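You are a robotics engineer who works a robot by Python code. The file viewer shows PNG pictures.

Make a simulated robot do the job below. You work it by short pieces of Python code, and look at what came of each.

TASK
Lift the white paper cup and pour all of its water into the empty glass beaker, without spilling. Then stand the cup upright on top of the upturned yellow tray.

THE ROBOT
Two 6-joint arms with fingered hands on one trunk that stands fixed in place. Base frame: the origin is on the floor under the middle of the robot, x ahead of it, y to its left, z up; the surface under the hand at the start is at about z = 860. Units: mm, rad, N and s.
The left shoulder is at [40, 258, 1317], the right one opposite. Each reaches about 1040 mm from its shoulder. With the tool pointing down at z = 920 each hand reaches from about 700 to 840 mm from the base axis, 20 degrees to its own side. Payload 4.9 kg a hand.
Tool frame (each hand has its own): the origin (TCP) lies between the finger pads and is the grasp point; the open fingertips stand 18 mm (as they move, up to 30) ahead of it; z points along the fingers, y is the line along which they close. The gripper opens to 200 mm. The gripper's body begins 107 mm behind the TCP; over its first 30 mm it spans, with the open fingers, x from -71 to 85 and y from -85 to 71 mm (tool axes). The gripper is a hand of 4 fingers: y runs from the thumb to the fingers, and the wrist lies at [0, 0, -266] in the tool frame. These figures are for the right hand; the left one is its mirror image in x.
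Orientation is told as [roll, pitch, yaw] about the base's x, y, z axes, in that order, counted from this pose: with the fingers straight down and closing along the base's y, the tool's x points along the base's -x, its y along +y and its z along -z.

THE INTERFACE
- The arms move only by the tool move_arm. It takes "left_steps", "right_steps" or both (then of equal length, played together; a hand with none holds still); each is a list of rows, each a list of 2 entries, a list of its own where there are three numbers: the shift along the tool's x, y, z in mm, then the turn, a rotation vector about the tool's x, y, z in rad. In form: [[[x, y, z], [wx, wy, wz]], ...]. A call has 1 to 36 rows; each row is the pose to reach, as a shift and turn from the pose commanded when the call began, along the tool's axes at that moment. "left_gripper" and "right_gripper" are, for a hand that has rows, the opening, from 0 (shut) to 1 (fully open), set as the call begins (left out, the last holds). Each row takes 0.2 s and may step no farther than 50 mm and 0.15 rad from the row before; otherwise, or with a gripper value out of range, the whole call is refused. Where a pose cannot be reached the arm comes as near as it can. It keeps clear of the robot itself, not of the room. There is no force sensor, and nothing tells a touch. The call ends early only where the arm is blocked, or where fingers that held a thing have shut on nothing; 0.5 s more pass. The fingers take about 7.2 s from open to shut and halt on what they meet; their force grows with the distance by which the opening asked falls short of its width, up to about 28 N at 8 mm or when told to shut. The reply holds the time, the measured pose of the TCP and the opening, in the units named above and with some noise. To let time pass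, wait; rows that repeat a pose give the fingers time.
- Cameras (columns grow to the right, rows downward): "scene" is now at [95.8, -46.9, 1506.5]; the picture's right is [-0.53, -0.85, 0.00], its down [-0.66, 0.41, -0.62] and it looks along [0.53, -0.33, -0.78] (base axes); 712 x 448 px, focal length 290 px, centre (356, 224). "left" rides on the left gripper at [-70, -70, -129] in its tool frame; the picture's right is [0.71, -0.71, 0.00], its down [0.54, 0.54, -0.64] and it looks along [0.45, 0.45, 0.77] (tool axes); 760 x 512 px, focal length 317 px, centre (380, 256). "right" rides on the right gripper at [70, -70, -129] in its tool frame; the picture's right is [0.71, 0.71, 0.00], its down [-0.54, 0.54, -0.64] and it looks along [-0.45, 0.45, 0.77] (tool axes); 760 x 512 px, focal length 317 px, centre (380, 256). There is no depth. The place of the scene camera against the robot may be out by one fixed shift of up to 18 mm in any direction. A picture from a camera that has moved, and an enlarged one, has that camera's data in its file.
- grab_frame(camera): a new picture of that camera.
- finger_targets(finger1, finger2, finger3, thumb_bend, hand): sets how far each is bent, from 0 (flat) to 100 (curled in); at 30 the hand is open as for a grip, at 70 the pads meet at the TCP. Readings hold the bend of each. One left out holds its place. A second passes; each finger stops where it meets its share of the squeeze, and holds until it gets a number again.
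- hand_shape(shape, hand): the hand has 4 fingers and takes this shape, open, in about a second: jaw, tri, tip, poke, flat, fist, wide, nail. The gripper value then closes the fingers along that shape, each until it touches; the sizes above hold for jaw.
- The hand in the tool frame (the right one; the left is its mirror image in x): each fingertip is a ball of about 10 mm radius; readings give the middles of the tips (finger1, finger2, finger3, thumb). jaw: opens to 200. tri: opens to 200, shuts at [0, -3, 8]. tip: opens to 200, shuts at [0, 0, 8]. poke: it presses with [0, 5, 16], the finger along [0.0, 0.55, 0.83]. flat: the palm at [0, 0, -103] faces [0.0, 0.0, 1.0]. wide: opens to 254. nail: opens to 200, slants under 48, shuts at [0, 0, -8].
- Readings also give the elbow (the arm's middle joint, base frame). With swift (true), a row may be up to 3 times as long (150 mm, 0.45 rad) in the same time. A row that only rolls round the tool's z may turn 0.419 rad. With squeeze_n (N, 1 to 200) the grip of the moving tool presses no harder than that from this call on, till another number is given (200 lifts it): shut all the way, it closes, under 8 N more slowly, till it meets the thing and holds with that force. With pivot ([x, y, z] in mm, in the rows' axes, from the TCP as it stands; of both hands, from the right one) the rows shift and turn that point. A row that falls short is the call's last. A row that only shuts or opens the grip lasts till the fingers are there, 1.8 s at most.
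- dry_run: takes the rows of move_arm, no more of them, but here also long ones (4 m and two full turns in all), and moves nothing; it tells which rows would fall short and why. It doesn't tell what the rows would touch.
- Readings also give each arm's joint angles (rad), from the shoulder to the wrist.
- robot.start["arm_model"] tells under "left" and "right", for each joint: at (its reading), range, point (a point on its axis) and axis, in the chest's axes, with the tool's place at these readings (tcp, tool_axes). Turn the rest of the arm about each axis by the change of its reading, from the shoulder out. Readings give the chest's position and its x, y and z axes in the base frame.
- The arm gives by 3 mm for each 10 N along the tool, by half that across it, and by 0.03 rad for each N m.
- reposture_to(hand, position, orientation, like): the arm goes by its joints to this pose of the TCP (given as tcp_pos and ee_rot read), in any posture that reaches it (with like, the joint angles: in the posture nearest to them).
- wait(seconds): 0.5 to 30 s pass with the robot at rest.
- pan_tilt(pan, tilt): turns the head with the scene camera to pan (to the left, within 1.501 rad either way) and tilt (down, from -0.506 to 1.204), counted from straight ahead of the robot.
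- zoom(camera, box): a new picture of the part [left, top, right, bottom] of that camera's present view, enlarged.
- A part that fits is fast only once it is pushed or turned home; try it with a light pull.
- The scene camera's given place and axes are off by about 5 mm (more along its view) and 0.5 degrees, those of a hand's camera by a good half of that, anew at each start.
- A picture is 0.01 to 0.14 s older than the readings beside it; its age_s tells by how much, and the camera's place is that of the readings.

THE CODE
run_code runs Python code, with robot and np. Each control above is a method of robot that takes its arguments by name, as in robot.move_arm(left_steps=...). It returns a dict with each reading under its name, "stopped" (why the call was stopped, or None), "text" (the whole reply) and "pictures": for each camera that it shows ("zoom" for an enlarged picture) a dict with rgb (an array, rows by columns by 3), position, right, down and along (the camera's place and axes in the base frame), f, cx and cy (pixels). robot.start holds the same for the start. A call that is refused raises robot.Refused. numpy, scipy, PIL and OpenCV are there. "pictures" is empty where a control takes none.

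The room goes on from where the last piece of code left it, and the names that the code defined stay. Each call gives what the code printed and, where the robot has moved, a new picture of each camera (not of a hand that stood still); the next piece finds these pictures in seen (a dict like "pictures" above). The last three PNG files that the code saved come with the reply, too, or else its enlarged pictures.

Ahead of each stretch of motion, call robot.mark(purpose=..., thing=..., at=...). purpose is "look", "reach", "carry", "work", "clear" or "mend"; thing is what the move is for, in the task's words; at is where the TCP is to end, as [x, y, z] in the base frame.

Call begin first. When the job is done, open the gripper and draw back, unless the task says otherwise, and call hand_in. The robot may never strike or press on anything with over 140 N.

Request:
begin()

```text
The code runs in /workdir/runs/start0.
time: 0.0
left_tcp_pos: [443.0, 405.5, 1199.1]
left_ee_rot: [-0.001, -0.001, 0.001]
left_opening: 200.1
left_shape: jaw
left_bend: [30.0, 30.0, 30.0, 30.0]
left_fingertips: [[-109.9, -0.1, 7.6], [-0.3, 110.1, 7.6], [110.2, -0.3, 8.6], [-0.4, -110.2, 8.1]]
left_joint angles: [-0.024, 2.395, 0.0, 2.054, -1.222, 1.419, -1.63]
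left_elbow: [81.0, 516.2, 1590.8]
right_tcp_pos: [468.9, -533.0, 1268.3]
right_ee_rot: [0.001, 0.0, -0.515]
right_opening: 199.9
right_shape: jaw
right_bend: [30.0, 30.0, 30.0, 30.0]
right_fingertips: [[108.7, 0.3, 8.2], [-1.0, 109.0, 8.3], [-109.1, -0.1, 8.0], [0.8, -110.1, 8.3]]
right_joint angles: [0.012, 2.224, 0.0, 1.719, -1.485, 1.803, 1.639]
right_elbow: [72.2, -555.8, 1545.9]
chest position: [-0.0, -0.7, 1315.8]
chest axes: [[1.0, 0.0, 0.0], [0.0, 1.0, 0.0], [0.0, 0.0, 1.0]]
head pan, tilt: [-0.555, 0.897]
at 0 s; pictures: scene, right, left
```

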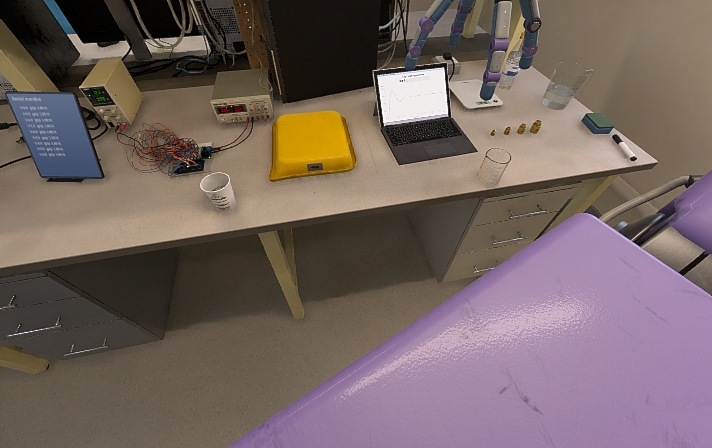

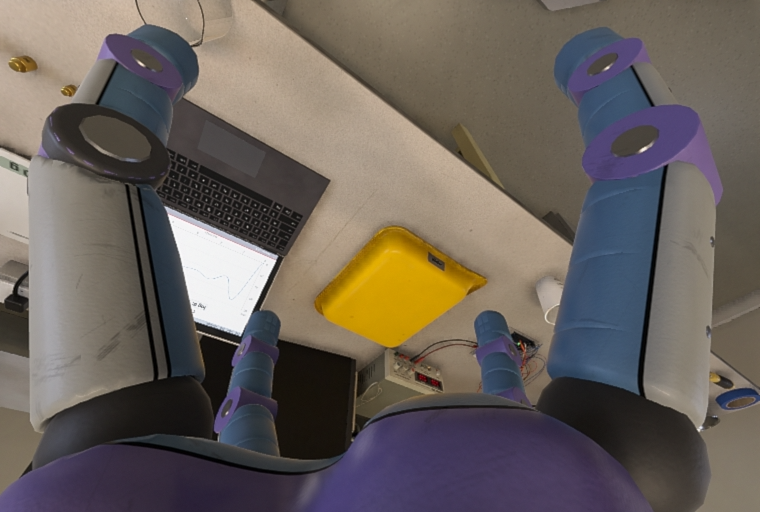

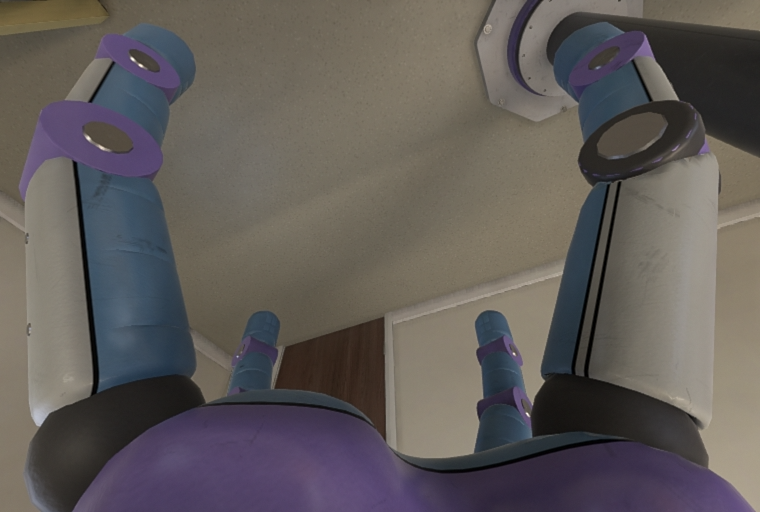

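```python
import json
print(robot.start.keys())
print(robot.start["arm_model"])
for k,p in robot.start["pictures"].items():
    print(k,{a:b for a,b in p.items() if a!='rgb'})
from PIL import Image
Z={}
for n,box in dict(cup=[180,155,260,225],beaker=[455,135,535,195],tray=[255,95,375,195]).items():
    r=robot.zoom(camera="scene",box=box)
    Z[n]=r["pictures"]["zoom"]
    print(n,{a:b for a,b in Z[n].items() if a!='rgb'},Z[n]['rgb'].shape)
    Image.fromarray(Z[n]['rgb']).save(n+'.png')
```

```text
dict_keys(['stopped', 'text', 'time', 'left_tcp_pos', 'left_ee_rot', 'left_opening', 'left_shape', 'left_bend', 'left_fingertips', 'left_joint angles', 'left_elbow', 'right_tcp_pos', 'right_ee_rot', 'right_opening', 'right_shape', 'right_bend', 'right_fingertips', 'right_joint angles', 'right_elbow', 'chest position', 'chest axes', 'head pan, tilt', 'pictures', 'arm_model'])
{'left': {'at': [-0.02461, 2.39494, 0.0, 2.05443, -1.22225, 1.41965, -1.63101], 'range': [[-1.15192, 2.96706], [-0.40143, 2.56563], [0.0, 0.0], [0.03491, 2.51327], [-2.86234, 2.86234], [-2.86234, 2.86234], [-3.00197, 3.00197]], 'point': [[40.0, 181.6, 0.0], [40.0, 258.1, 0.0], [42.0, 334.1, 82.2], [79.5, 511.5, 273.0], [206.8, 491.0, 247.7], [444.0, 405.6, 149.5], [444.0, 405.6, 94.5]], 'axis': [[0.0, -1.0, 0.0], [0.9997, 0.0, -0.0246], [0.0, 0.0, 0.0], [-0.0167, 0.734, -0.6789], [-0.8766, 0.3158, 0.363], [-0.0521, 0.8644, 0.5002], [-0.0001, 0.0, 1.0]], 'slides': [False, False, False, False, False, False, False], 'tcp': [444.0, 405.6, -116.2], 'tool_axes': [[-1.0, 0.0, -0.0001], [0.0, 1.0, 0.0], [0.0001, 0.0, -1.0]]}, 'right': {'at': [0.01274, 2.22442, 0.0, 1.71863, -1.48493, 1.80362, 1.63921], 'range': [[-1.15192, 2.96706], [-0.40143, 2.56563], [0.0, 0.0], [0.03491, 2.51327], [-2.86234, 2.86234], [-2.86234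, 2.86234], [-3.00197, 3.00197]], 'point': [[40.0, -181.7, 0.0], [40.0, -258.1, 0.0], [39.1, -347.0, 68.1], [69.9, -554.4, 227.3], [200.5, -565.2, 237.3], [468.4, -533.6, 216.4], [468.4, -533.6, 161.4]], 'axis': [[0.0, -1.0, 0.0], [-0.9999, 0.0, -0.0128], [0.0, 0.0, 0.0], [-0.0102, 0.608, 0.7938], [0.9902, 0.117, -0.0769], [0.374, 0.7812, -0.4999], [0.0002, 0.0002, -1.0]], 'slides': [False, False, False, False, False, False, False], 'tcp': [468.4, -533.5, -49.3], 'tool_axes': [[-0.8704, 0.4924, -0.0001], [0.4924, 0.8704, 0.0003], [0.0002, 0.0002, -1.0]]}}
scene {'position': array([  95.8,  -46.9, 1506.5]), 'right': array([-0.5266, -0.8501,  0.    ]), 'down': array([-0.6639,  0.4113, -0.6245]), 'along': array([ 0.5309, -0.3289, -0.781 ]), 'f': 290.4, 'cx': 356.0, 'cy': 224.0, 'age_s': 0.027}
right {'position': array([ 374.6, -560. , 1396.7]), 'right': array([-0.2667,  0.9638,  0.0018]), 'down': array([0.7379, 0.2029, 0.6437]), 'along': array([ 0.62  ,  0.173 , -0.7653]), 'f': 317.3, 'cx': 380.0, 'cy': 256.0, 'age_s': 0.043}
left {'position': array([ 513.5,  335.9, 1329.5]), 'right': array([-0.7061, -0.7081, -0.0009]), 'down': array([-0.5435,  0.5412,  0.6416]), 'along': array([-0.4538,  0.4535, -0.7671]), 'f': 317.3, 'cx': 380.0, 'cy': 256.0, 'age_s': 0.04}
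cup {'position': array([  95.8,  -46.9, 1506.5]), 'right': array([-0.5266, -0.8501,  0.    ]), 'down': array([-0.6639,  0.4113, -0.6245]), 'along': array([ 0.5309, -0.3289, -0.781 ]), 'f': 1858.3, 'cx': 1226.4, 'cy': 441.6, 'age_s': 0.027} (448, 712, 3)
beaker {'position': array([  95.8,  -46.9, 1506.5]), 'right': array([-0.5266, -0.8501,  0.    ]), 'down': array([-0.6639,  0.4113, -0.6245]), 'along': array([ 0.5309, -0.3289, -0.781 ]), 'f': 2168.0, 'cx': -681.9, 'cy': 664.5, 'age_s': 0.027} (448, 712, 3)
tray {'position': array([  95.8,  -46.9, 1506.5]), 'right': array([-0.5266, -0.8501,  0.    ]), 'down': array([-0.6639,  0.4113, -0.6245]), 'along': array([ 0.5309, -0.3289, -0.781 ]), 'f': 1300.8, 'cx': 539.7, 'cy': 577.9, 'age_s': 0.027} (448, 712, 3)
at 0 s; pictures: cup.png, beaker.png, tray.png
```

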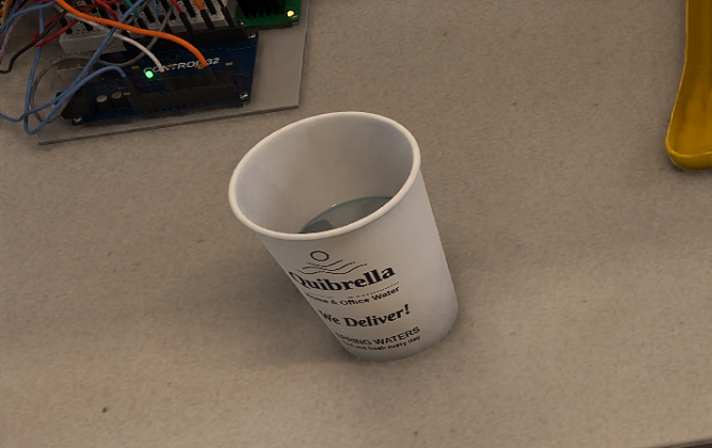

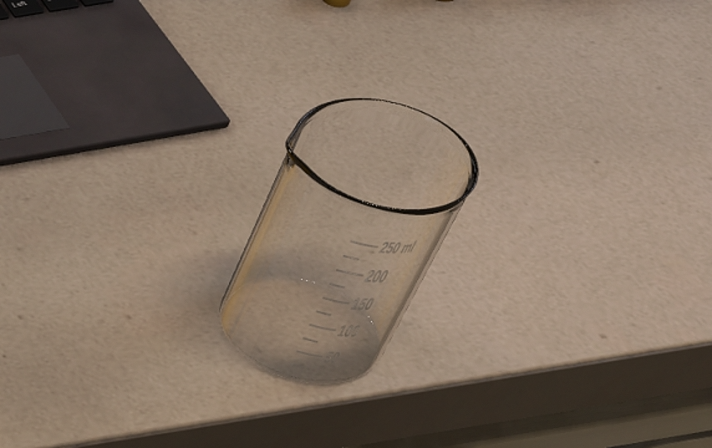

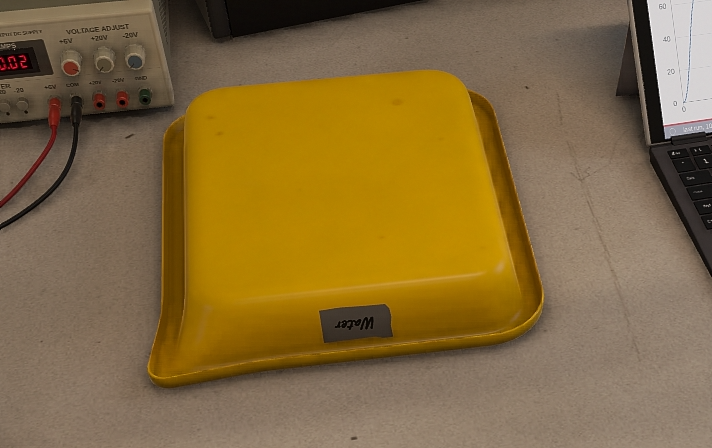

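```python
S0=robot.start["pictures"]
def ray(p,u,v):
    d=p['along']+p['right']*(u-p['cx'])/p['f']+p['down']*(v-p['cy'])/p['f']
    return np.array(p['position'],float),d/np.linalg.norm(d)
def onz(p,u,v,z):
    o,d=ray(p,u,v); return o+d*(z-o[2])/d[2]
def proj(p,X):
    X=np.atleast_2d(X)-p['position']
    w=X@p['along']
    return np.stack([p['cx']+p['f']*(X@p['right'])/w,p['cy']+p['f']*(X@p['down'])/w],-1)
def tri(*obs):
    A=np.zeros((3,3));b=np.zeros(3)
    for p,u,v in obs:
        o,d=ray(p,u,v);M=np.eye(3)-np.outer(d,d);A+=M;b+=M@o
    X=np.linalg.solve(A,b)
    return X,[np.linalg.norm(np.cross(X-ray(p,u,v)[0],ray(p,u,v)[1])) for p,u,v in obs]
np.set_printoptions(precision=3,suppress=True)
print(onz(Z['cup'],395,325,860),onz(Z['beaker'],297,335,860),onz(Z['tray'],340,220,860))
for n,box in dict(rcup=[510,255,600,335],rbeaker=[115,0,255,90],rtray=[300,210,500,360]).items():
    r=robot.zoom(camera="right",box=box)
    Z[n]=r["pictures"]["zoom"]
    Image.fromarray(Z[n]['rgb']).save(n+'.png')
```

```text
[800.117 -24.567 860.   ] [ 467.095 -777.419  860.   ] [ 938.881 -377.545  860.   ]
at 0 s; pictures: rcup.png, rbeaker.png, rtray.png
```

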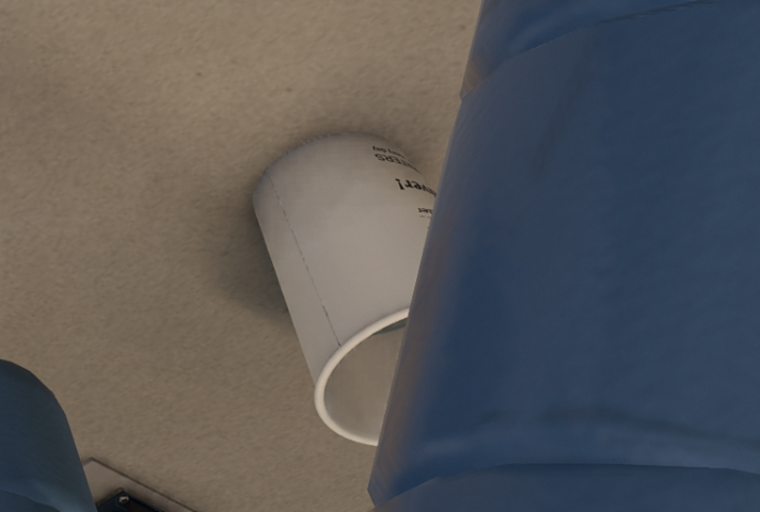

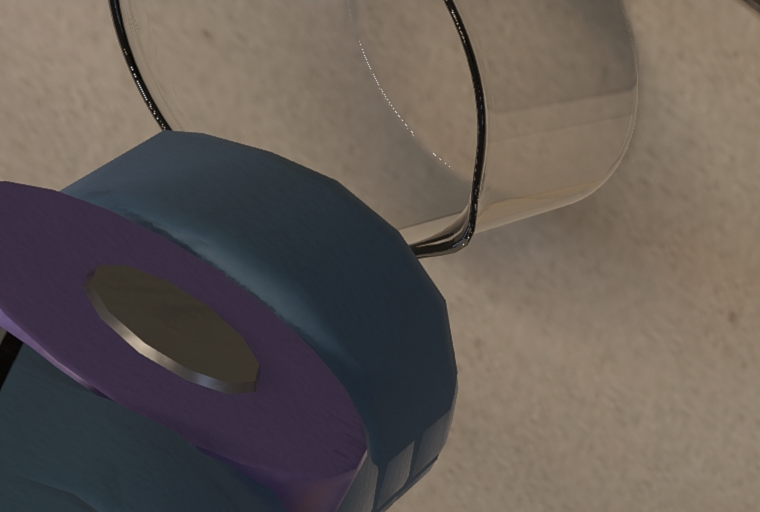

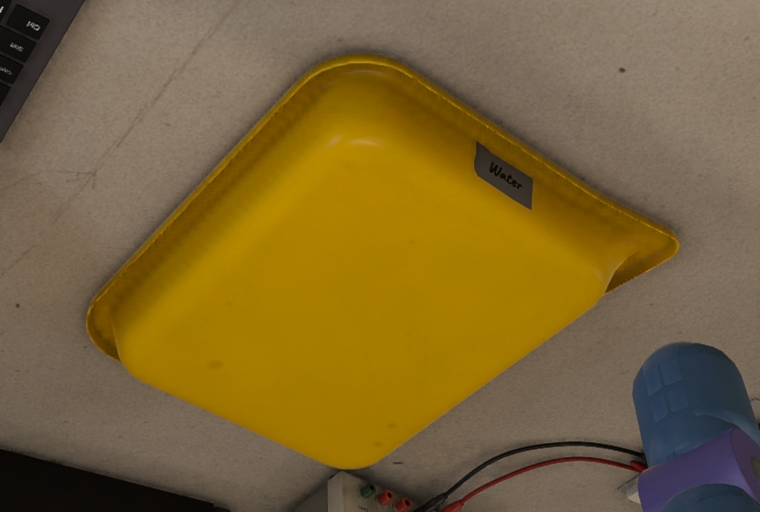

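```python
pairs={'mark1':((Z['tray'],353,438),(Z['rtray'],622,70)),
'mark2':((Z['tray'],130,135.5),(Z['rtray'],398,463)),
'scratch':((Z['tray'],585,177),(Z['rtray'],93,173)),
'spot1':((Z['tray'],397,102),(Z['rtray'],214,365)),
'spot2':((Z['tray'],227,119),(Z['rtray'],378,444)),
'spot3':((Z['tray'],219,133),(Z['rtray'],392,426)),
'lab1':((Z['tray'],319,310),(Z['rtray'],532,210)),
'lab2':((Z['tray'],392,336),(Z['rtray'],477,141)),
'lap':((Z['beaker'],229,123),(S0['right'],330,181)),
'plate':((Z['cup'],298,107),(Z['rcup'],91,459)),
'spout':((Z['beaker'],289,151),(Z['rbeaker'],466,243))}
for k,v in pairs.items(): print(k,tri(*v), onz(*v[0],860), onz(*v[1],860))
```

```text
mark1 (array([ 697.739, -273.569,  863.799]), [np.float64(6.400229601376058), np.float64(6.4002296013760605)]) [ 709.739 -274.334  860.   ] [ 692.967 -275.508  860.   ]
mark2 (array([1127.96 , -273.829,  861.533]), [np.float64(7.576509797972675), np.float64(7.576509797972775)]) [1144.726 -275.474  860.   ] [1117.3   -277.436  860.   ]
scratch (array([ 862.254, -571.067,  868.596]), [np.float64(7.2748720489790335), np.float64(7.274872048978995)]) [ 883.61  -579.961  860.   ] [ 860.616 -573.199  860.   ]
spot1 (array([ 983.535, -462.439,  908.29 ]), [np.float64(7.109782311489938), np.float64(7.109782311489893)]) [1068.791 -498.689  860.   ] [1031.618 -455.453  860.   ]
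spot2 (array([1022.857, -328.431,  919.095]), [np.float64(3.8403651948702855), np.float64(3.8403651948703788)]) [1123.977 -357.812  860.   ] [1095.919 -302.091  860.   ]
spot3 (array([1016.417, -318.838,  909.744]), [np.float64(7.152473722951825), np.float64(7.152473722952053)]) [1107.346 -343.129  860.   ] [1069.272 -298.583  860.   ]
lab1 (array([ 792.481, -298.094,  897.583]), [np.float64(6.662129086239804), np.float64(6.662129086240145)]) [ 845.948 -313.846  860.   ] [ 815.019 -282.704  860.   ]
lab2 (array([ 767.729, -341.517,  872.028]), [np.float64(6.824400433611164), np.float64(6.8244004336113235)]) [ 790.226 -347.229  860.   ] [ 768.464 -340.283  860.   ]
lap (array([ 468.412, -576.709, 1104.822]), [np.float64(54.834917443560606), np.float64(54.83491744356053)]) [ 587.608 -862.816  860.   ] [ 659.759 -575.693  860.   ]
plate (array([964.482, -27.232, 862.82 ]), [np.float64(6.50539209419744), np.float64(6.50539209419772)]) [979.192 -25.868 860.   ] [958.141 -30.668 860.   ]
spout (array([ 479.82 , -741.294,  963.53 ]), [np.float64(4.51356901366458), np.float64(4.513569013664429)]) [ 557.704 -871.022  860.   ] [ 500.105 -787.385  860.   ]
at 0 s; pictures: none, as the robot has not moved
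```

```python
from scipy.optimize import least_squares
from scipy.spatial.transform import Rotation as Rot
import cv2
def adj(p,x):
    q=dict(p); R=Rot.from_rotvec(x[3:6]).as_matrix()
    q['position']=p['position']+x[:3]
    for k in('right','down','along'): q[k]=R@p[k]
    return q
tab=['mark1','mark2','scratch','plate']; oth=['spot1','spot3','lab1','lab2','spout']
def res(x):
    r=[]
    for k in tab+oth:
        (p,u,v),(p2,u2,v2)=pairs[k]
        a=adj(p,x[:6]);b=adj(p2,x[6:12])
        X,_=tri((a,u,v),(b,u2,v2))
        r+=list((proj(a,X)[0]-[u,v])/2)+list((proj(b,X)[0]-[u2,v2])/2)
        if k in tab: r.append((X[2]-x[12])/1.5)
    r+=list(x[:3]/10)+list(x[3:6]/0.006)+list(x[6:9]/2)+list(x[9:12]/0.004)+[(x[12]-860)/4]
    return np.array(r)
x0=np.zeros(13);x0[12]=860
s=least_squares(res,x0,x_scale=[1]*3+[.001]*3+[1]*3+[.001]*3+[1]);cal=s.x;print(cal,s.cost)
for k in tab+oth:
    (p,u,v),(p2,u2,v2)=pairs[k]; print(k,tri((adj(p,cal[:6]),u,v),(adj(p2,cal[6:12]),u2,v2)))
def circ(c,r,n=360):
    t=np.linspace(0,2*np.pi,n);return np.stack([c[0]+r*np.cos(t),c[1]+r*np.sin(t),c[2]+0*t],-1)
def cd(p,c,r,pts):
    out=[]
    P=proj(p,circ(c,r,720)).astype(np.float32)
    return [cv2.pointPolygonTest(P,(float(u),float(v)),True) for u,v in pts]
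def cdz(p,c,r,pts):
    return [np.linalg.norm(onz(p,u,v,c[2])[:2]-c[:2])-r for u,v in pts]
sc=adj(Z['cup'],cal[:6]);rc=adj(Z['rcup'],cal[6:12]);zt=cal[12]
rim_s=[(229,195),(240,160),(280,128),(320,114),(352,111),(395,120),(421,158),(408,192),(370,221),(330,235),(290,239),(250,229)]
rim_r=[(315,398),(325,363),(360,330),(405,309),(330,428),(372,445)]
base_s=[(362,358),(390,361),(420,353),(446,335),(458,308)]
base_r=[(253,198),(268,168),(300,144),(345,132),(385,139)]
def rs(x):
    c=np.array([x[0],x[1],zt+x[2]]);b=np.array([x[0],x[1],zt])
    return cdz(sc,c,x[3],rim_s)+cdz(rc,c,x[3],rim_r)+cdz(sc,b,x[4],base_s)+cdz(rc,b,x[4],base_r)
s=least_squares(rs,[785,-27,100,45,30]);cup=s.x;print('cup',cup,np.std(s.fun))
sb=adj(Z['beaker'],cal[:6]);rb=adj(Z['rbeaker'],cal[6:12])
brim_s=[(305,118),(330,103),(360,98),(400,105),(440,121),(468,147),(477,175),(462,202),(420,212),(380,207),(340,193)]
brim_r=[(115,5),(130,60),(163,125),(450,3),(472,55),(482,120),(478,175)]
bb_s=[(219,322),(228,347),(260,370),(300,383),(335,384),(365,372)]
bb_r=[(628,20),(638,80),(628,145),(595,192)]
def rs(x):
    c=np.array([x[0],x[1],zt+x[2]]);b=np.array([x[0],x[1],zt+2])
    return cdz(sb,c,x[3],brim_s)+cdz(rb,c,x[3],brim_r)+cdz(sb,b,x[4],bb_s)+cdz(rb,b,x[4],bb_r)
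s=least_squares(rs,[455,-775,100,36,35]);bk=s.x;print('beaker',bk,np.std(s.fun))
# water level
for h in range(40,75,5):
    r=cup[4]+(cup[3]-3-cup[4])*h/cup[2]
    print(h,np.array(cdz(sc,np.array([cup[0],cup[1],zt+h]),r,[(301,229),(320,212),(350,200),(385,196)])))
# finger joints in the tool frame
hc=dict(position=np.array([70,-70,-129.]),right=np.array([.7071,.7071,0]),down=np.array([-.5424,.5424,-.6416]),along=np.array([-.4537,.4537,.767]),f=317.3,cx=380,cy=256)
for u,v in [(635,141),(601,64)]:
    o,d=ray(hc,u,v)
    print([o+d*(y-o[1])/d[1] for y in(-10,-12,-14)])
print(proj(hc,np.array([[110,0,8],[0,110,8],[55,0,-103],[55,0,-115],[0,55,-103]])))
for n,box in dict(f1=[520,10,760,260],f2=[430,290,590,470],f3=[480,300,760,512]).items():
    r=robot.zoom(camera="right",box=box)
    Z[n]=r["pictures"]["zoom"]
    Image.fromarray(Z[n]['rgb']).save(n+'.png')
```

```text
[ -5.04   -3.73   -6.834   0.004   0.003  -0.002   0.202   0.149   0.347
   0.001  -0.001   0.    859.704] 1.940497373073194
mark1 (array([ 694.756, -273.807,  858.613]), [np.float64(0.024834681987518106), np.float64(0.024834681987423786)])
mark2 (array([1121.4  , -275.346,  858.879]), [np.float64(0.26369222355466887), np.float64(0.2636922235550191)])
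scratch (array([ 860.851, -572.583,  861.037]), [np.float64(0.1289356292141349), np.float64(0.12893562921439827)])
plate (array([959.549, -29.104, 860.246]), [np.float64(0.013495316500983404), np.float64(0.013495316500598094)])
spot1 (array([ 978.607, -463.344,  904.207]), [np.float64(0.3772530858351629), np.float64(0.37725308583514583)])
spot3 (array([1010.615, -320.167,  906.662]), [np.float64(0.0541022401809497), np.float64(0.054102240181069954)])
lab1 (array([ 788.985, -298.812,  893.067]), [np.float64(0.08385900502518234), np.float64(0.08385900502526197)])
lab2 (array([ 764.832, -342.033,  866.626]), [np.float64(0.07513602638239475), np.float64(0.07513602638240409)])
spout (array([ 481.044, -751.116,  944.859]), [np.float64(0.04539905249828464), np.float64(0.04539905249836741)])
cup [787.335 -30.654  91.553  39.525  26.019] 0.44956024510856524
beaker [ 455.948 -778.394   89.002   34.88    39.111] 2.325854097882635
40 [ 9.672 11.613 10.928  9.006]
45 [3.831 5.051 4.238 3.086]
50 [-1.691 -1.446 -2.437 -2.536]
55 [-6.712 -7.832 -9.085 -7.679]
60 [-10.923 -14.    -15.677 -12.023]
65 [-13.87  -19.687 -22.125 -15.072]
70 [-15.071 -24.118 -27.996 -16.275]
[array([ 92.619, -10.   , -56.34 ]), array([ 91.865, -12.   , -58.762]), array([ 91.111, -14.   , -61.184])]
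[array([105.632, -10.   , -16.839]), array([104.445, -12.   , -20.578]), array([103.257, -14.   , -24.316])]
[[587.936  64.515]
 [492.949 325.269]
 [590.916 415.567]
 [630.291 494.906]
 [493.823 516.734]]
at 0 s; pictures: f1.png, f2.png, f3.png
```

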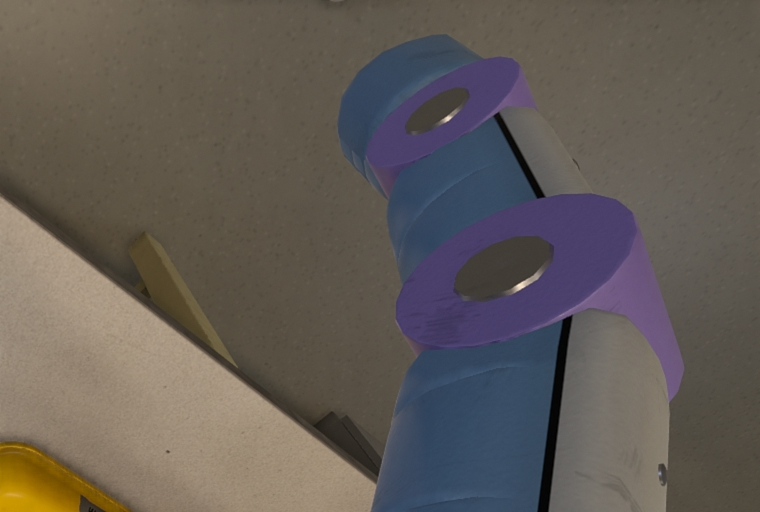

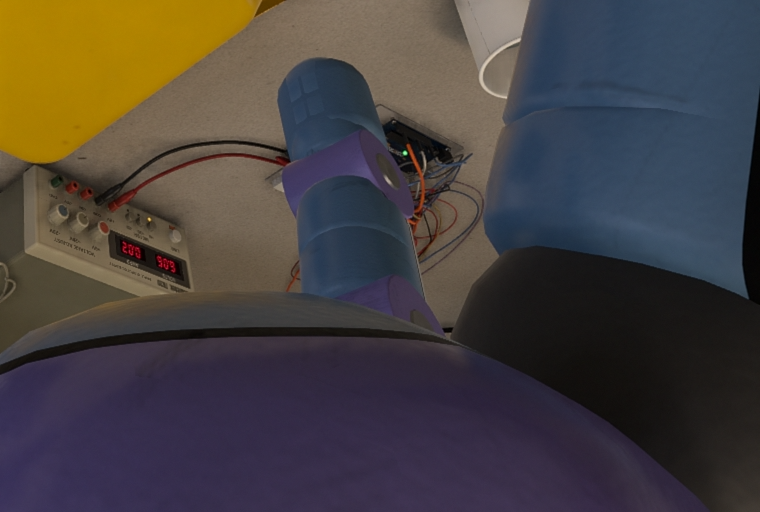

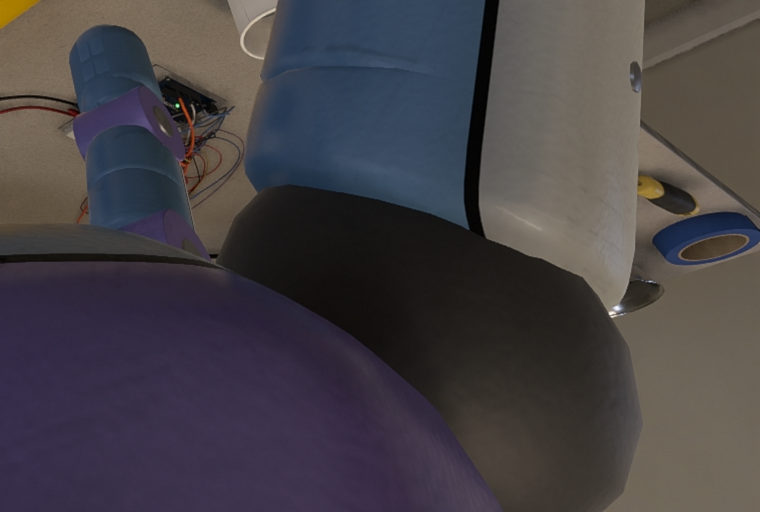

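```python
oth=['spot1','spot3','lab1','lab2']
def res2(x):
    r=list(res(x[:13])); zt=x[12]
    A=lambda n:adj(Z[n],x[:6]);B=lambda n:adj(Z[n],x[6:12])
    y=x[13:18];c=np.array([y[0],y[1],zt+y[2]]);b=np.array([y[0],y[1],zt])
    r+=list(np.array(cdz(A('cup'),c,y[3],rim_s)+cdz(B('rcup'),c,y[3],rim_r)+cdz(A('cup'),b,y[4],base_s)+cdz(B('rcup'),b,y[4],base_r))/.8)
    y=x[18:23];c=np.array([y[0],y[1],zt+y[2]]);b=np.array([y[0],y[1],zt+2])
    r+=list(np.array(cdz(A('beaker'),c,y[3],brim_s)+cdz(B('rbeaker'),c,y[3],brim_r)+cdz(A('beaker'),b,y[4],bb_s)+cdz(B('rbeaker'),b,y[4],bb_r))/.8)
    return np.array(r)
s=least_squares(res2,np.r_[cal,cup,bk],x_scale=[1]*3+[.001]*3+[1]*3+[.001]*3+[1]*11);print(s.x,s.cost,s.fun[-28:])
cal=s.x[:13];cup=s.x[13:18];bk=s.x[18:23];zt=cal[12]
def overlay(p,curves,name):
    im=np.ascontiguousarray(p['rgb']).copy()
    for c in curves:
        for u,v in proj(p,c): 
            if abs(u)<5000 and abs(v)<5000: cv2.circle(im,(int(round(u)),int(round(v))),1,(255,0,0),-1)
    Image.fromarray(im).save(name)
cs=[circ([bk[0],bk[1],zt+bk[2]],bk[3],60),circ([bk[0],bk[1],zt+2],bk[4],60)]
overlay(adj(Z['beaker'],cal[:6]),cs,'o1.png');overlay(adj(Z['rbeaker'],cal[6:12]),cs,'o2.png')
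for k in tab+oth+['spout']:
    (p,u,v),(p2,u2,v2)=pairs[k]; print(k,tri((adj(p,cal[:6]),u,v),(adj(p2,cal[6:12]),u2,v2)))
```

```text
[  -1.335   -2.687   -2.049   -0.001    0.011   -0.002    0.053    0.107
   -0.019   -0.001    0.001    0.001  860.405  784.995  -33.168   90.744
   39.286   26.687  453.903 -775.969   96.934   34.664   33.195] 16.211864344239117 [-0.764 -0.207  0.882 -0.185  0.519 -0.268 -0.266  1.238  0.536 -0.38
  0.125 -0.122 -0.102 -0.234 -0.001  0.156 -0.476 -0.45   0.327  1.857
  0.293 -0.438 -0.428 -0.633  0.097 -0.52  -0.668  0.113]
mark1 (array([ 692.054, -276.271,  860.479]), [np.float64(0.1808976097528683), np.float64(0.18089760975296862)])
mark2 (array([1116.749, -277.38 ,  858.903]), [np.float64(0.2789328975316732), np.float64(0.2789328975315253)])
scratch (array([ 855.798, -573.217,  864.931]), [np.float64(0.08942298821575838), np.float64(0.08942298821610063)])
plate (array([956.024, -31.868, 859.685]), [np.float64(0.43286445483564034), np.float64(0.4328644548353422)])
spot1 (array([ 974.283, -464.554,  905.826]), [np.float64(0.22748403384812294), np.float64(0.2274840338479525)])
spot3 (array([1006.761, -321.916,  907.12 ]), [np.float64(0.13314208741626476), np.float64(0.13314208741618308)])
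lab1 (array([ 785.988, -300.927,  894.532]), [np.float64(0.18993928809441868), np.float64(0.18993928809431107)])
lab2 (array([ 761.606, -344.158,  868.72 ]), [np.float64(0.2907474282630827), np.float64(0.2907474282629855)])
spout (array([ 477.682, -748.088,  954.322]), [np.float64(0.4349582645956744), np.float64(0.43495826459559905)])
at 0 s; pictures: o1.png, o2.png
```

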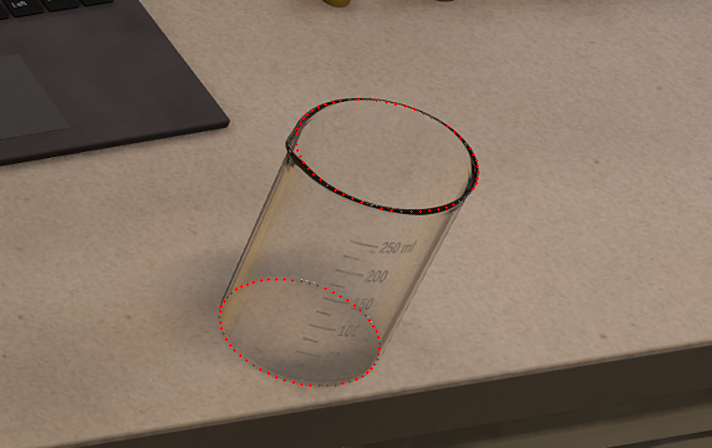

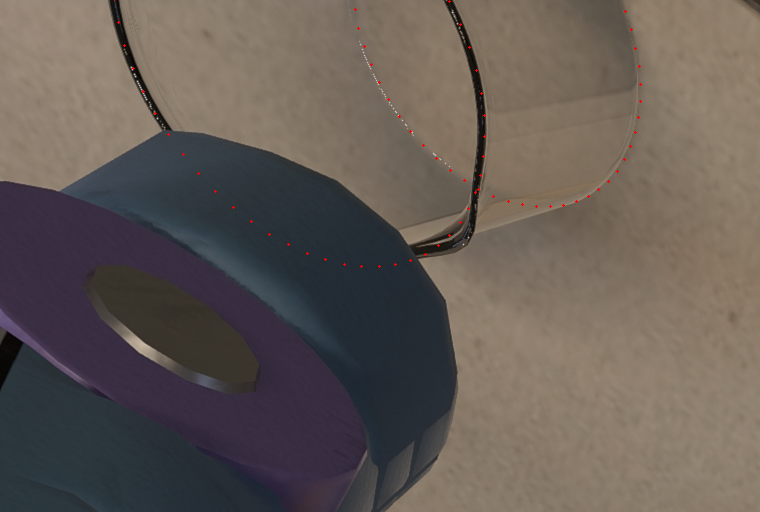

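```python
AM=robot.start['arm_model']['right'];CH=np.array([0,0,1317.])
q0=np.array(AM['at']);RNG=np.array(AM['range']);PT=np.array(AM['point']);AX=np.array(AM['axis'])
J=[0,1,3,4,5,6]
def fk(q):
    R=np.eye(3);t=np.zeros(3);pts={}
    for j in J:
        pts[j]=R@PT[j]+t+CH
        Rj=Rot.from_rotvec(AX[j]/np.linalg.norm(AX[j])*(q[j]-q0[j])).as_matrix()
        t=t+R@(PT[j]-Rj@PT[j]);R=R@Rj
    return R@np.array(AM['tcp'])+t+CH,R@np.array(AM['tool_axes']).T,pts
def ik(P,R,q):
    q=q.copy()
    def f(x):
        qq=q.copy();qq[J]=x;p,r,_=fk(qq)
        return np.r_[(p-P)/300,Rot.from_matrix(r@R.T).as_rotvec()]
    s=least_squares(f,np.clip(q[J],RNG[J,0]+1e-4,RNG[J,1]-1e-4),bounds=(RNG[J,0],RNG[J,1]),xtol=1e-6,ftol=1e-8)
    q[J]=s.x;return q,np.linalg.norm(s.fun)
R0=np.diag([-1.,1,-1])
def Rrpy(e): return Rot.from_euler('xyz',e).as_matrix()@R0
def Rz(a): return Rot.from_euler('z',a,degrees=True).as_matrix()
def Ry(a): return Rot.from_euler('y',a,degrees=True).as_matrix()
def Rg(psi,p,rho): return Rz(psi)@Ry(-(90-p))@R0@Rz(rho)
def tiltR(az,th):
    a=np.radians(az);return Rot.from_rotvec(np.array([-np.sin(a),np.cos(a),0])*np.radians(th)).as_matrix()
def interp(Pa,Ra,Pb,Rb,n):
    w=Rot.from_matrix(Rb@Ra.T).as_rotvec()
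    return [(Pa+(Pb-Pa)*s,Rot.from_rotvec(w*s).as_matrix()@Ra) for s in np.linspace(0,1,n+1)[1:]]
def follow(path,q):
    Q=[];E=[]
    for P,R in path:
        q,e=ik(P,R,q);Q.append(q);E.append(e)
    return np.array(Q),max(E)
Ps,Rs,_=fk(q0);print(Ps,Rs,Rrpy(robot.start['right_ee_rot']))
G=np.array([785,-33,922.])
for rho in(0,-90,-180):
    path=[(Ps+(G-Ps)*s,Rg(-29.5+(10+29.5)*s,90-45*s,rho*s)) for s in np.linspace(0,1,8)]
    Q,e=follow(path,q0);qg=Q[-1];print('rho',rho,'pick',qg,round(e,3),fk(qg)[2][3])
    for psi in(-20,-50,-80):
        B=np.array([454,-776,1020.])
        Q,e=follow(interp(G,Rg(10,45,rho),B,Rg(psi,45,rho),8),qg);qb=Q[-1];print('  psi',psi,qb,round(e,3),'min q6',Q[:,5].min().round(2))
        for d in(60,-60):
            Q,e=follow([(B,tiltR(psi+d,t)@Rg(psi,45,rho)) for t in np.linspace(0,115,9)],qb);print('      dir',d,Q[-1],round(e,3),'min q6',Q[:,5].min().round(2),fk(Q[-1])[2][3],fk(Q[-1])[2][5])
```

```text
[ 468.4 -533.5 1267.7] [[-0.87   0.492  0.   ]
 [ 0.492  0.87   0.   ]
 [-0.     0.    -1.   ]] [[-0.87   0.493  0.   ]
 [ 0.493  0.87   0.001]
 [ 0.     0.001 -1.   ]]
rho 0 pick [-0.854  2.566  0.     2.036 -0.856 -0.686  1.953] 1.008 [ 297.432 -461.392 1497.981]
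  psi -20 [-0.232  1.571  0.     1.278  1.88  -0.956 -1.268] 0.721 min q6 -0.97
      dir 60 [-1.152  2.449  0.     1.58   1.714 -1.949 -0.435] 0.47 min q6 -1.95 [ 315.639 -496.504 1403.829] [ 498.225 -515.048 1049.323]
      dir -60 [ 0.871  1.095  0.     0.035  2.862 -2.627 -0.275] 0.47 min q6 -2.7 [ 191.988 -589.771 1231.87 ] [ 319.546 -944.192 1099.672]
  psi -50 [-0.296  1.57   0.     1.722  1.124 -1.402  0.219] 0.741 min q6 -1.4
      dir 60 [-1.152  2.507  0.     1.332  2.247 -2.052 -0.544] 0.32 min q6 -2.05 [ 327.811 -479.477 1409.249] [ 574.573 -554.035 1104.439]
      dir -60 [ 0.732  1.108  0.     0.035  2.862 -2.203 -0.483] 0.396 min q6 -2.23 [ 175.775 -592.003 1214.888] [ 280.627 -948.808 1069.775]
  psi -80 [-0.274  1.57   0.     1.769  1.261 -1.756  0.755] 0.761 min q6 -1.76
      dir 60 [-1.152  2.465  0.     1.124  2.759 -2.34  -0.398] 0.468 min q6 -2.34 [ 319.149 -491.8   1405.392] [ 602.872 -617.859 1154.45 ]
      dir -60 [ 0.648  1.088  0.     0.035  2.862 -1.802 -0.667] 0.489 min q6 -1.82 [ 170.774 -588.569 1198.504] [ 267.402 -941.708 1039.388]
rho -90 pick [-0.854  2.566  0.     2.037 -0.857 -0.686  0.382] 1.008 [ 297.422 -461.392 1497.995]
  psi -20 [-0.232  1.571  0.     1.279  1.878 -0.956 -2.837] 0.721 min q6 -0.97
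      dir 60 [-1.152  2.449  0.     1.58   1.714 -1.949 -2.005] 0.47 min q6 -1.95 [ 315.614 -496.538 1403.817] [ 498.14  -515.03  1049.278]
      dir -60 [ 0.871  1.095  0.     0.035  2.862 -2.627 -1.845] 0.47 min q6 -2.71 [ 191.997 -589.777 1231.908] [ 319.572 -944.204 1099.744]
  psi -50 [-0.296  1.57   0.     1.722  1.124 -1.402 -1.351] 0.741 min q6 -1.4
      dir 60 [-1.152  2.507  0.     1.332  2.247 -2.052 -2.114] 0.32 min q6 -2.05 [ 327.811 -479.477 1409.249] [ 574.525 -553.989 1104.389]
      dir -60 [ 0.732  1.108  0.     0.035  2.862 -2.203 -2.054] 0.396 min q6 -2.23 [ 175.777 -592.014 1214.927] [ 280.637 -948.831 1069.849]
  psi -80 [-0.274  1.57   0.     1.769  1.261 -1.756 -0.816] 0.761 min q6 -1.76
      dir 60 [-1.152  2.465  0.     1.124  2.759 -2.34  -1.968] 0.468 min q6 -2.34 [ 319.161 -491.784 1405.397] [ 602.856 -617.79  1154.397]
      dir -60 [ 0.648  1.088  0.     0.035  2.862 -1.802 -2.237] 0.489 min q6 -1.82 [ 170.769 -588.585 1198.544] [ 267.397 -941.741 1039.465]
rho -180 pick [-0.854  2.566  0.     2.036 -0.857 -0.686 -1.188] 1.008 [ 297.446 -461.392 1497.961]
  psi -20 [-0.616  1.701  0.     1.649  0.644 -0.747 -3.002] 0.721 min q6 -0.93
      dir 60 [-1.152  2.383  0.     1.796  1.783 -2.34  -3.002] 0.568 min q6 -2.34 [ 300.689 -514.94  1397.172] [ 423.788 -475.652 1019.469]
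      dir -60 [ 0.554  1.102  0.     0.184 -2.213  2.862 -2.579] 0.568 min q6 -0.75 [ 156.653 -591.021 1190.871] [ 285.719 -945.269 1059.687]
  psi -50 [-0.297  1.571  0.     1.722  1.123 -1.402 -2.922] 0.741 min q6 -1.4
      dir 60 [-1.152  2.481  0.     1.555  2.38  -2.43  -3.002] 0.51 min q6 -2.43 [ 322.563 -487.069 1406.912] [ 512.481 -510.987 1056.599]
      dir -60 [ 0.941  1.177  0.     0.035  2.862 -2.588 -3.002] 0.639 min q6 -2.86 [ 175.047 -602.742 1259.228] [ 287.494 -971.015 1153.911]
  psi -80 [-0.274  1.57   0.     1.769  1.261 -1.756 -2.386] 0.761 min q6 -1.76
      dir 60 [-1.152  2.446  0.     1.262  2.862 -2.592 -3.002] 0.597 min q6 -2.59 [ 315.101 -497.213 1403.589] [ 571.986 -594.614 1113.961]
      dir -60 [-1.127  1.571  0.     1.16   0.883  1.515 -2.444] 0.566 min q6 -1.76 [  53.982 -631.298 1287.321] [ 204.999 -820.182  969.726]
at 0 s; pictures: none, as the robot has not moved
```

```python
def allik(P,R):
    out=[]
    for q2 in(0.2,2.2):
      for q5 in(-2,-.7,.7,2):
        for q6 in(-1.2,1.2):
          for q7 in(-2,0,2):
            q,e=ik(P,R,np.array([.5 if q2<1 else -.3,q2,0,1.4,q5,q6,q7]))
            if e<2e-3 and not any(np.abs(q-o).max()<.05 for o in out): out.append(q)
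    return out
for p in(30,45):
  for psi in(10,30,50):
    for q in allik(G,Rg(psi,p,0)): print('pick',p,psi,q,fk(q)[2][3],fk(q)[2][5])
B=np.array([454,-776,1020.])
for psi in(-20,-50,-80):
    for q in allik(B,Rg(psi,45,0)): print('bk',psi,q,fk(q)[2][3],fk(q)[2][5])
T=np.array([880,-370,970.])
for psi in(-30,-10,10):
    for q in allik(T,Rg(psi,45,0)): print('tray',psi,q,fk(q)[2][3],fk(q)[2][5])
```

```text
pick 30 30 [ 0.344 -0.25   0.     1.473  0.596 -1.064 -1.912] [ 192.685 -165.613  987.627] [ 585.769 -148.07  1054.901]
pick 30 50 [ 0.483 -0.096  0.     1.299 -2.773  1.293  0.244] [ 241.525 -222.463 1003.2  ] [ 637.141 -209.255 1054.923]
pick 30 50 [ 0.483 -0.096  0.     1.298  1.09  -1.293 -2.176] [ 241.526 -222.372 1003.211] [ 637.137 -209.27  1054.898]
pick 45 30 [ 0.483 -0.281  0.     1.401  0.494 -1.404 -1.657] [ 235.643 -154.435 1014.791] [ 622.351 -126.952 1109.922]
pick 45 30 [ 0.483 -0.281  0.     1.402  2.835  1.404  0.684] [ 235.635 -154.434 1014.786] [ 622.354 -126.928 1109.937]
pick 45 50 [ 0.595 -0.155  0.     1.255  0.89  -1.552 -1.933] [ 273.891 -200.587 1030.05 ] [ 664.29  -176.916 1109.92 ]
tray -30 [ 0.784  0.03   0.     1.075  0.031 -1.382 -0.647] [ 326.676 -269.43  1076.082] [ 717.32  -276.122 1157.933]
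tray -30 [0.784 0.03  0.    1.075 2.388 1.382 1.71 ] [ 326.672 -269.374 1076.074] [ 717.331 -276.095 1157.929]
tray -10 [ 0.721  0.143  0.     1.172  0.39  -1.316 -1.079] [ 308.606 -311.109 1061.278] [ 695.018 -337.425 1157.928]
tray -10 [0.721 0.143 0.    1.173 2.794 1.317 1.324] [ 308.6   -311.101 1061.27 ] [ 695.027 -337.398 1157.933]
tray 10 [ 0.742  0.253  0.     1.113  0.788 -1.311 -1.514] [ 308.414 -351.297 1072.825] [ 695.028 -402.657 1157.924]
at 0 s; pictures: none, as the robot has not moved
```

```python
SC=adj(S0['scene'],cal[:6]);RC=adj(S0['right'],cal[6:12])
for n,(u,v) in dict(lapFL=(399,165),lapFR=(477,151),hingeL=(381,126),hingeR=(451,118),w1=(493,135),w4=(535,132),jug=(555,104),bottle=(505,86),scaleF=(467,109),scaleR=(503,104),sponge=(597,127),marker=(625,149),edge1=(0,268),edge2=(657,163),psuFL=(215,125),psuFR=(274,118),board=(205,172),boardL=(170,177)).items():
    print(n,onz(SC,u,v,860))
for z in(1020,1040,1060,1080): print(z,onz(SC,373,70,z),onz(SC,447,63,z),onz(RC,243,345,z))
r=robot.zoom(camera="scene",box=[360,10,660,200]);Z['rightside']=r['pictures']['zoom']
```

```text
lapFL [ 660.114 -577.638  860.   ]
lapFR [ 576.068 -858.5    860.   ]
hingeL [ 877.938 -656.165  860.   ]
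hingeR [ 778.44  -925.588  860.   ]
w1 [ 612.417 -980.783  860.   ]
w4 [  542.519 -1132.11    860.   ]
jug [  628.108 -1375.802   860.   ]
bottle [  843.124 -1317.471   860.   ]
scaleF [  793.207 -1028.487   860.   ]
scaleR [  742.472 -1187.014   860.   ]
sponge [  438.256 -1366.292   860.   ]
marker [  307.04  -1320.991   860.   ]
edge1 [869.084 510.107 860.   ]
edge2 [  207.689 -1337.301   860.   ]
psuFL [1214.218 -115.96   860.   ]
psuFR [1142.173 -326.681  860.   ]
board [963.519 -15.179 860.   ]
boardL [997.76   86.288 860.   ]
1020 [ 988.072 -683.123 1020.   ] [ 891.76  -955.112 1020.   ] [ 980.36  -679.602 1020.   ]
1040 [ 951.18  -656.968 1040.   ] [ 858.845 -917.728 1040.   ] [ 948.2   -673.246 1040.   ]
1060 [ 914.289 -630.813 1060.   ] [ 825.929 -880.345 1060.   ] [ 916.039 -666.89  1060.   ]
1080 [ 877.397 -604.658 1080.   ] [ 793.014 -842.961 1080.   ] [ 883.879 -660.534 1080.   ]
at 0 s; pictures: 011_zoom.png
```

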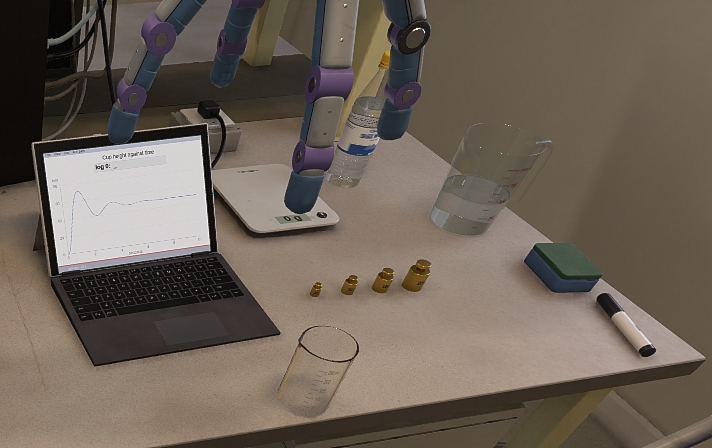

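```python
HP=66.;PIT=45;ZT=13.
CH_=91.;CR=39.5;CB=26.5
BK=np.array([454.,-776,957.5])
def seg(a,b,ra,rb,n=8): return [(np.array(a)+(np.array(b)-np.array(a))*s,ra+(rb-ra)*s) for s in np.linspace(0,1,n)]
def finger(dirv,ch):
    P=[np.array([dirv[0]*r,dirv[1]*r,z],float) for r,z in ch];rr=[15,14,12,10];o=[]
    for i in range(3): o+=seg(P[i],P[i+1],rr[i],rr[i+1])
    return o
chp=[(55,-114),(71,-50),(60,-10),(44,13)];chl=[(55,-114),(75,-51),(69,-11),(58,14)]
HAND=finger((0,1),chp)+finger((0,-1),chp)+finger((1,0),chl)+finger((-1,0),chp)
HPt=np.array([h[0] for h in HAND]);HR=np.array([h[1] for h in HAND])
cuppts=np.vstack([circ([0,0,h],CB+(CR-2-CB)*h/CH_,48) for h in np.linspace(0,CH_,20)]+[circ([0,0,CH_],CR+.5,48)])
def pourpose(psi,d,th,s,h):
    az=psi+d;u=np.array([np.cos(np.radians(az)),np.sin(np.radians(az)),0]);Rt=tiltR(az,th)
    lip=BK+u*s+[0,0,h];base=lip-Rt@(u*CR+[0,0,CH_])
    R=Rt@Rg(psi,PIT,0);P=base+Rt@np.array([0,0,HP])-R[:,2]*ZT
    return P,R,base,Rt
def dbk(X):
    r=np.linalg.norm(X[:,:2]-BK[:2],axis=1)-36;z=X[:,2]-BK[2]
    return np.hypot(np.maximum(r,0),np.maximum(z,0))+np.minimum(np.maximum(r,z),0)
for d in(90,75,60):
    row=[]
    for th in(30,40,50,60,70,80,90,100,110,120):
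        for h in range(0,120):
            P,R,b,Rt=pourpose(-110,d,th,-15,h)
            if min((dbk(P+HPt@R.T)-HR).min(),dbk(b+cuppts@Rt.T).min())>8:break
        row.append((th,h))
    print(d,row)
# volume held against tilt
g=np.mgrid[-40:40:1.,-40:40:1.,5:91:1.].reshape(3,-1).T+.5;g=g[np.hypot(g[:,0],g[:,1])<CB-.5+(CR-2-CB)*g[:,2]/CH_]
print('ml',(g[:,2]<48).sum()/1000,[(t,int((((g-[37,0,91])@tiltR(0,t).T)[:,2]<0).sum()/1000)) for t in range(40,90,5)])
qg=allik(G,Rg(35,45,0));print(qg);qg=[q for q in qg if q[5]<0][0]
for psi in(-90,-105,-120,-135):
  for d in(90,70):
    P,R,_,_=pourpose(psi,d,0,-45,110)
    Q,e=follow([(G+[0,0,100]+(P-G-[0,0,100])*s,Rg(35+(psi-35)*s,45,0)) for s in np.linspace(0,1,10)],qg);print(psi,d,'up',Q[-1],round(e,3))
    Q,e=follow([pourpose(psi,d,t,-15,40)[:2] for t in (20,40,60,80,100,115)],Q[-1]);print('    ',Q[1],Q[-1],round(e,3),fk(Q[-1])[2][3],fk(Q[-1])[2][5])
```

```text
90 [(30, 42), (40, 41), (50, 42), (60, 43), (70, 45), (80, 48), (90, 52), (100, 55), (110, 57), (120, 57)]
75 [(30, 42), (40, 40), (50, 37), (60, 37), (70, 37), (80, 36), (90, 35), (100, 35), (110, 34), (120, 33)]
60 [(30, 39), (40, 37), (50, 33), (60, 28), (70, 24), (80, 22), (90, 19), (100, 17), (110, 15), (120, 17)]
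ml 115.508 [(40, 160), (45, 139), (50, 120), (55, 96), (60, 72), (65, 50), (70, 30), (75, 15), (80, 3), (85, 0)]
[array([ 0.506, -0.246,  0.   ,  1.377,  0.6  , -1.439, -1.728])]
-90 90 up [-0.233  1.57   0.     1.82   1.515 -2.153  1.088] 0.222
     [ 0.221  0.875  0.     1.508  1.141 -2.862  0.555] [ 0.607  0.478  0.     0.706 -0.358 -2.609 -0.742] 0.097 [ 256.07  -429.844 1063.68 ] [ 611.708 -578.983  960.592]
-90 70 up [-0.233  1.57   0.     1.902  1.558 -2.22   1.186] 0.195
     [ 0.071  1.191  0.     1.626  1.851 -2.862  0.851] [-1.152  2.487  0.     1.175  2.766 -2.466 -0.201] 0.429 [ 323.8   -485.316 1407.463] [ 601.161 -597.088 1143.003]
-105 90 up [-0.205  1.57   0.     1.834  1.709 -2.332  1.388] 0.087
     [ 0.569  0.677  0.     1.065  0.82  -2.862  0.565] [ 0.995  0.472  0.     0.091 -0.108 -2.862 -0.279] 0.189 [ 336.729 -427.605 1163.466] [ 637.075 -608.953  973.064]
-105 70 up [-0.196  1.57   0.     1.899  1.745 -2.368  1.457] 0.043
     [ 0.026  1.296  0.     1.61   2.119 -2.862  1.15 ] [-1.152  2.44   0.     1.113  2.862 -2.491 -0.168] 0.556 [ 313.629 -499.13  1402.934] [ 596.199 -631.745 1154.078]
-120 90 up [-0.03   1.373  0.     1.804  2.034 -2.862  1.871] 0.089
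     [-0.137  1.453  0.     1.654  2.269 -2.862  1.434] [-1.152  2.47   0.     1.237  2.862 -2.701  0.197] 0.571 [ 320.134 -490.451 1405.83 ] [ 584.163 -590.955 1123.786]
-120 70 up [-0.021  1.363  0.     1.848  2.044 -2.862  1.9  ] 0.13
     [ 0.015  1.355  0.     1.562  2.343 -2.862  1.42 ] [-1.152  2.383  0.     1.075  2.862 -2.435 -0.173] 0.727 [ 300.669 -514.963 1397.163] [ 581.287 -665.032 1156.135]
-135 90 up [-0.045  1.445  0.     1.771  2.237 -2.862  2.125] 0.215
     [-0.155  1.526  0.     1.586  2.543 -2.862  1.688] [-1.152  2.424  0.     1.176  2.862 -2.633  0.113] 0.713 [ 310.213 -503.482 1401.413] [ 580.684 -623.93  1133.645]
-135 70 up [ 0.568  0.694  0.     1.232  1.018 -2.862  1.451] 0.359
     [ 1.342  0.648  0.     0.035  0.876 -2.847  1.055] [ 1.186  0.657  0.     0.035  0.545 -2.862 -0.194] 0.814 [ 326.293 -485.901 1236.399] [ 611.916 -729.392 1100.459]
at 0 s; pictures: none, as the robot has not moved
```

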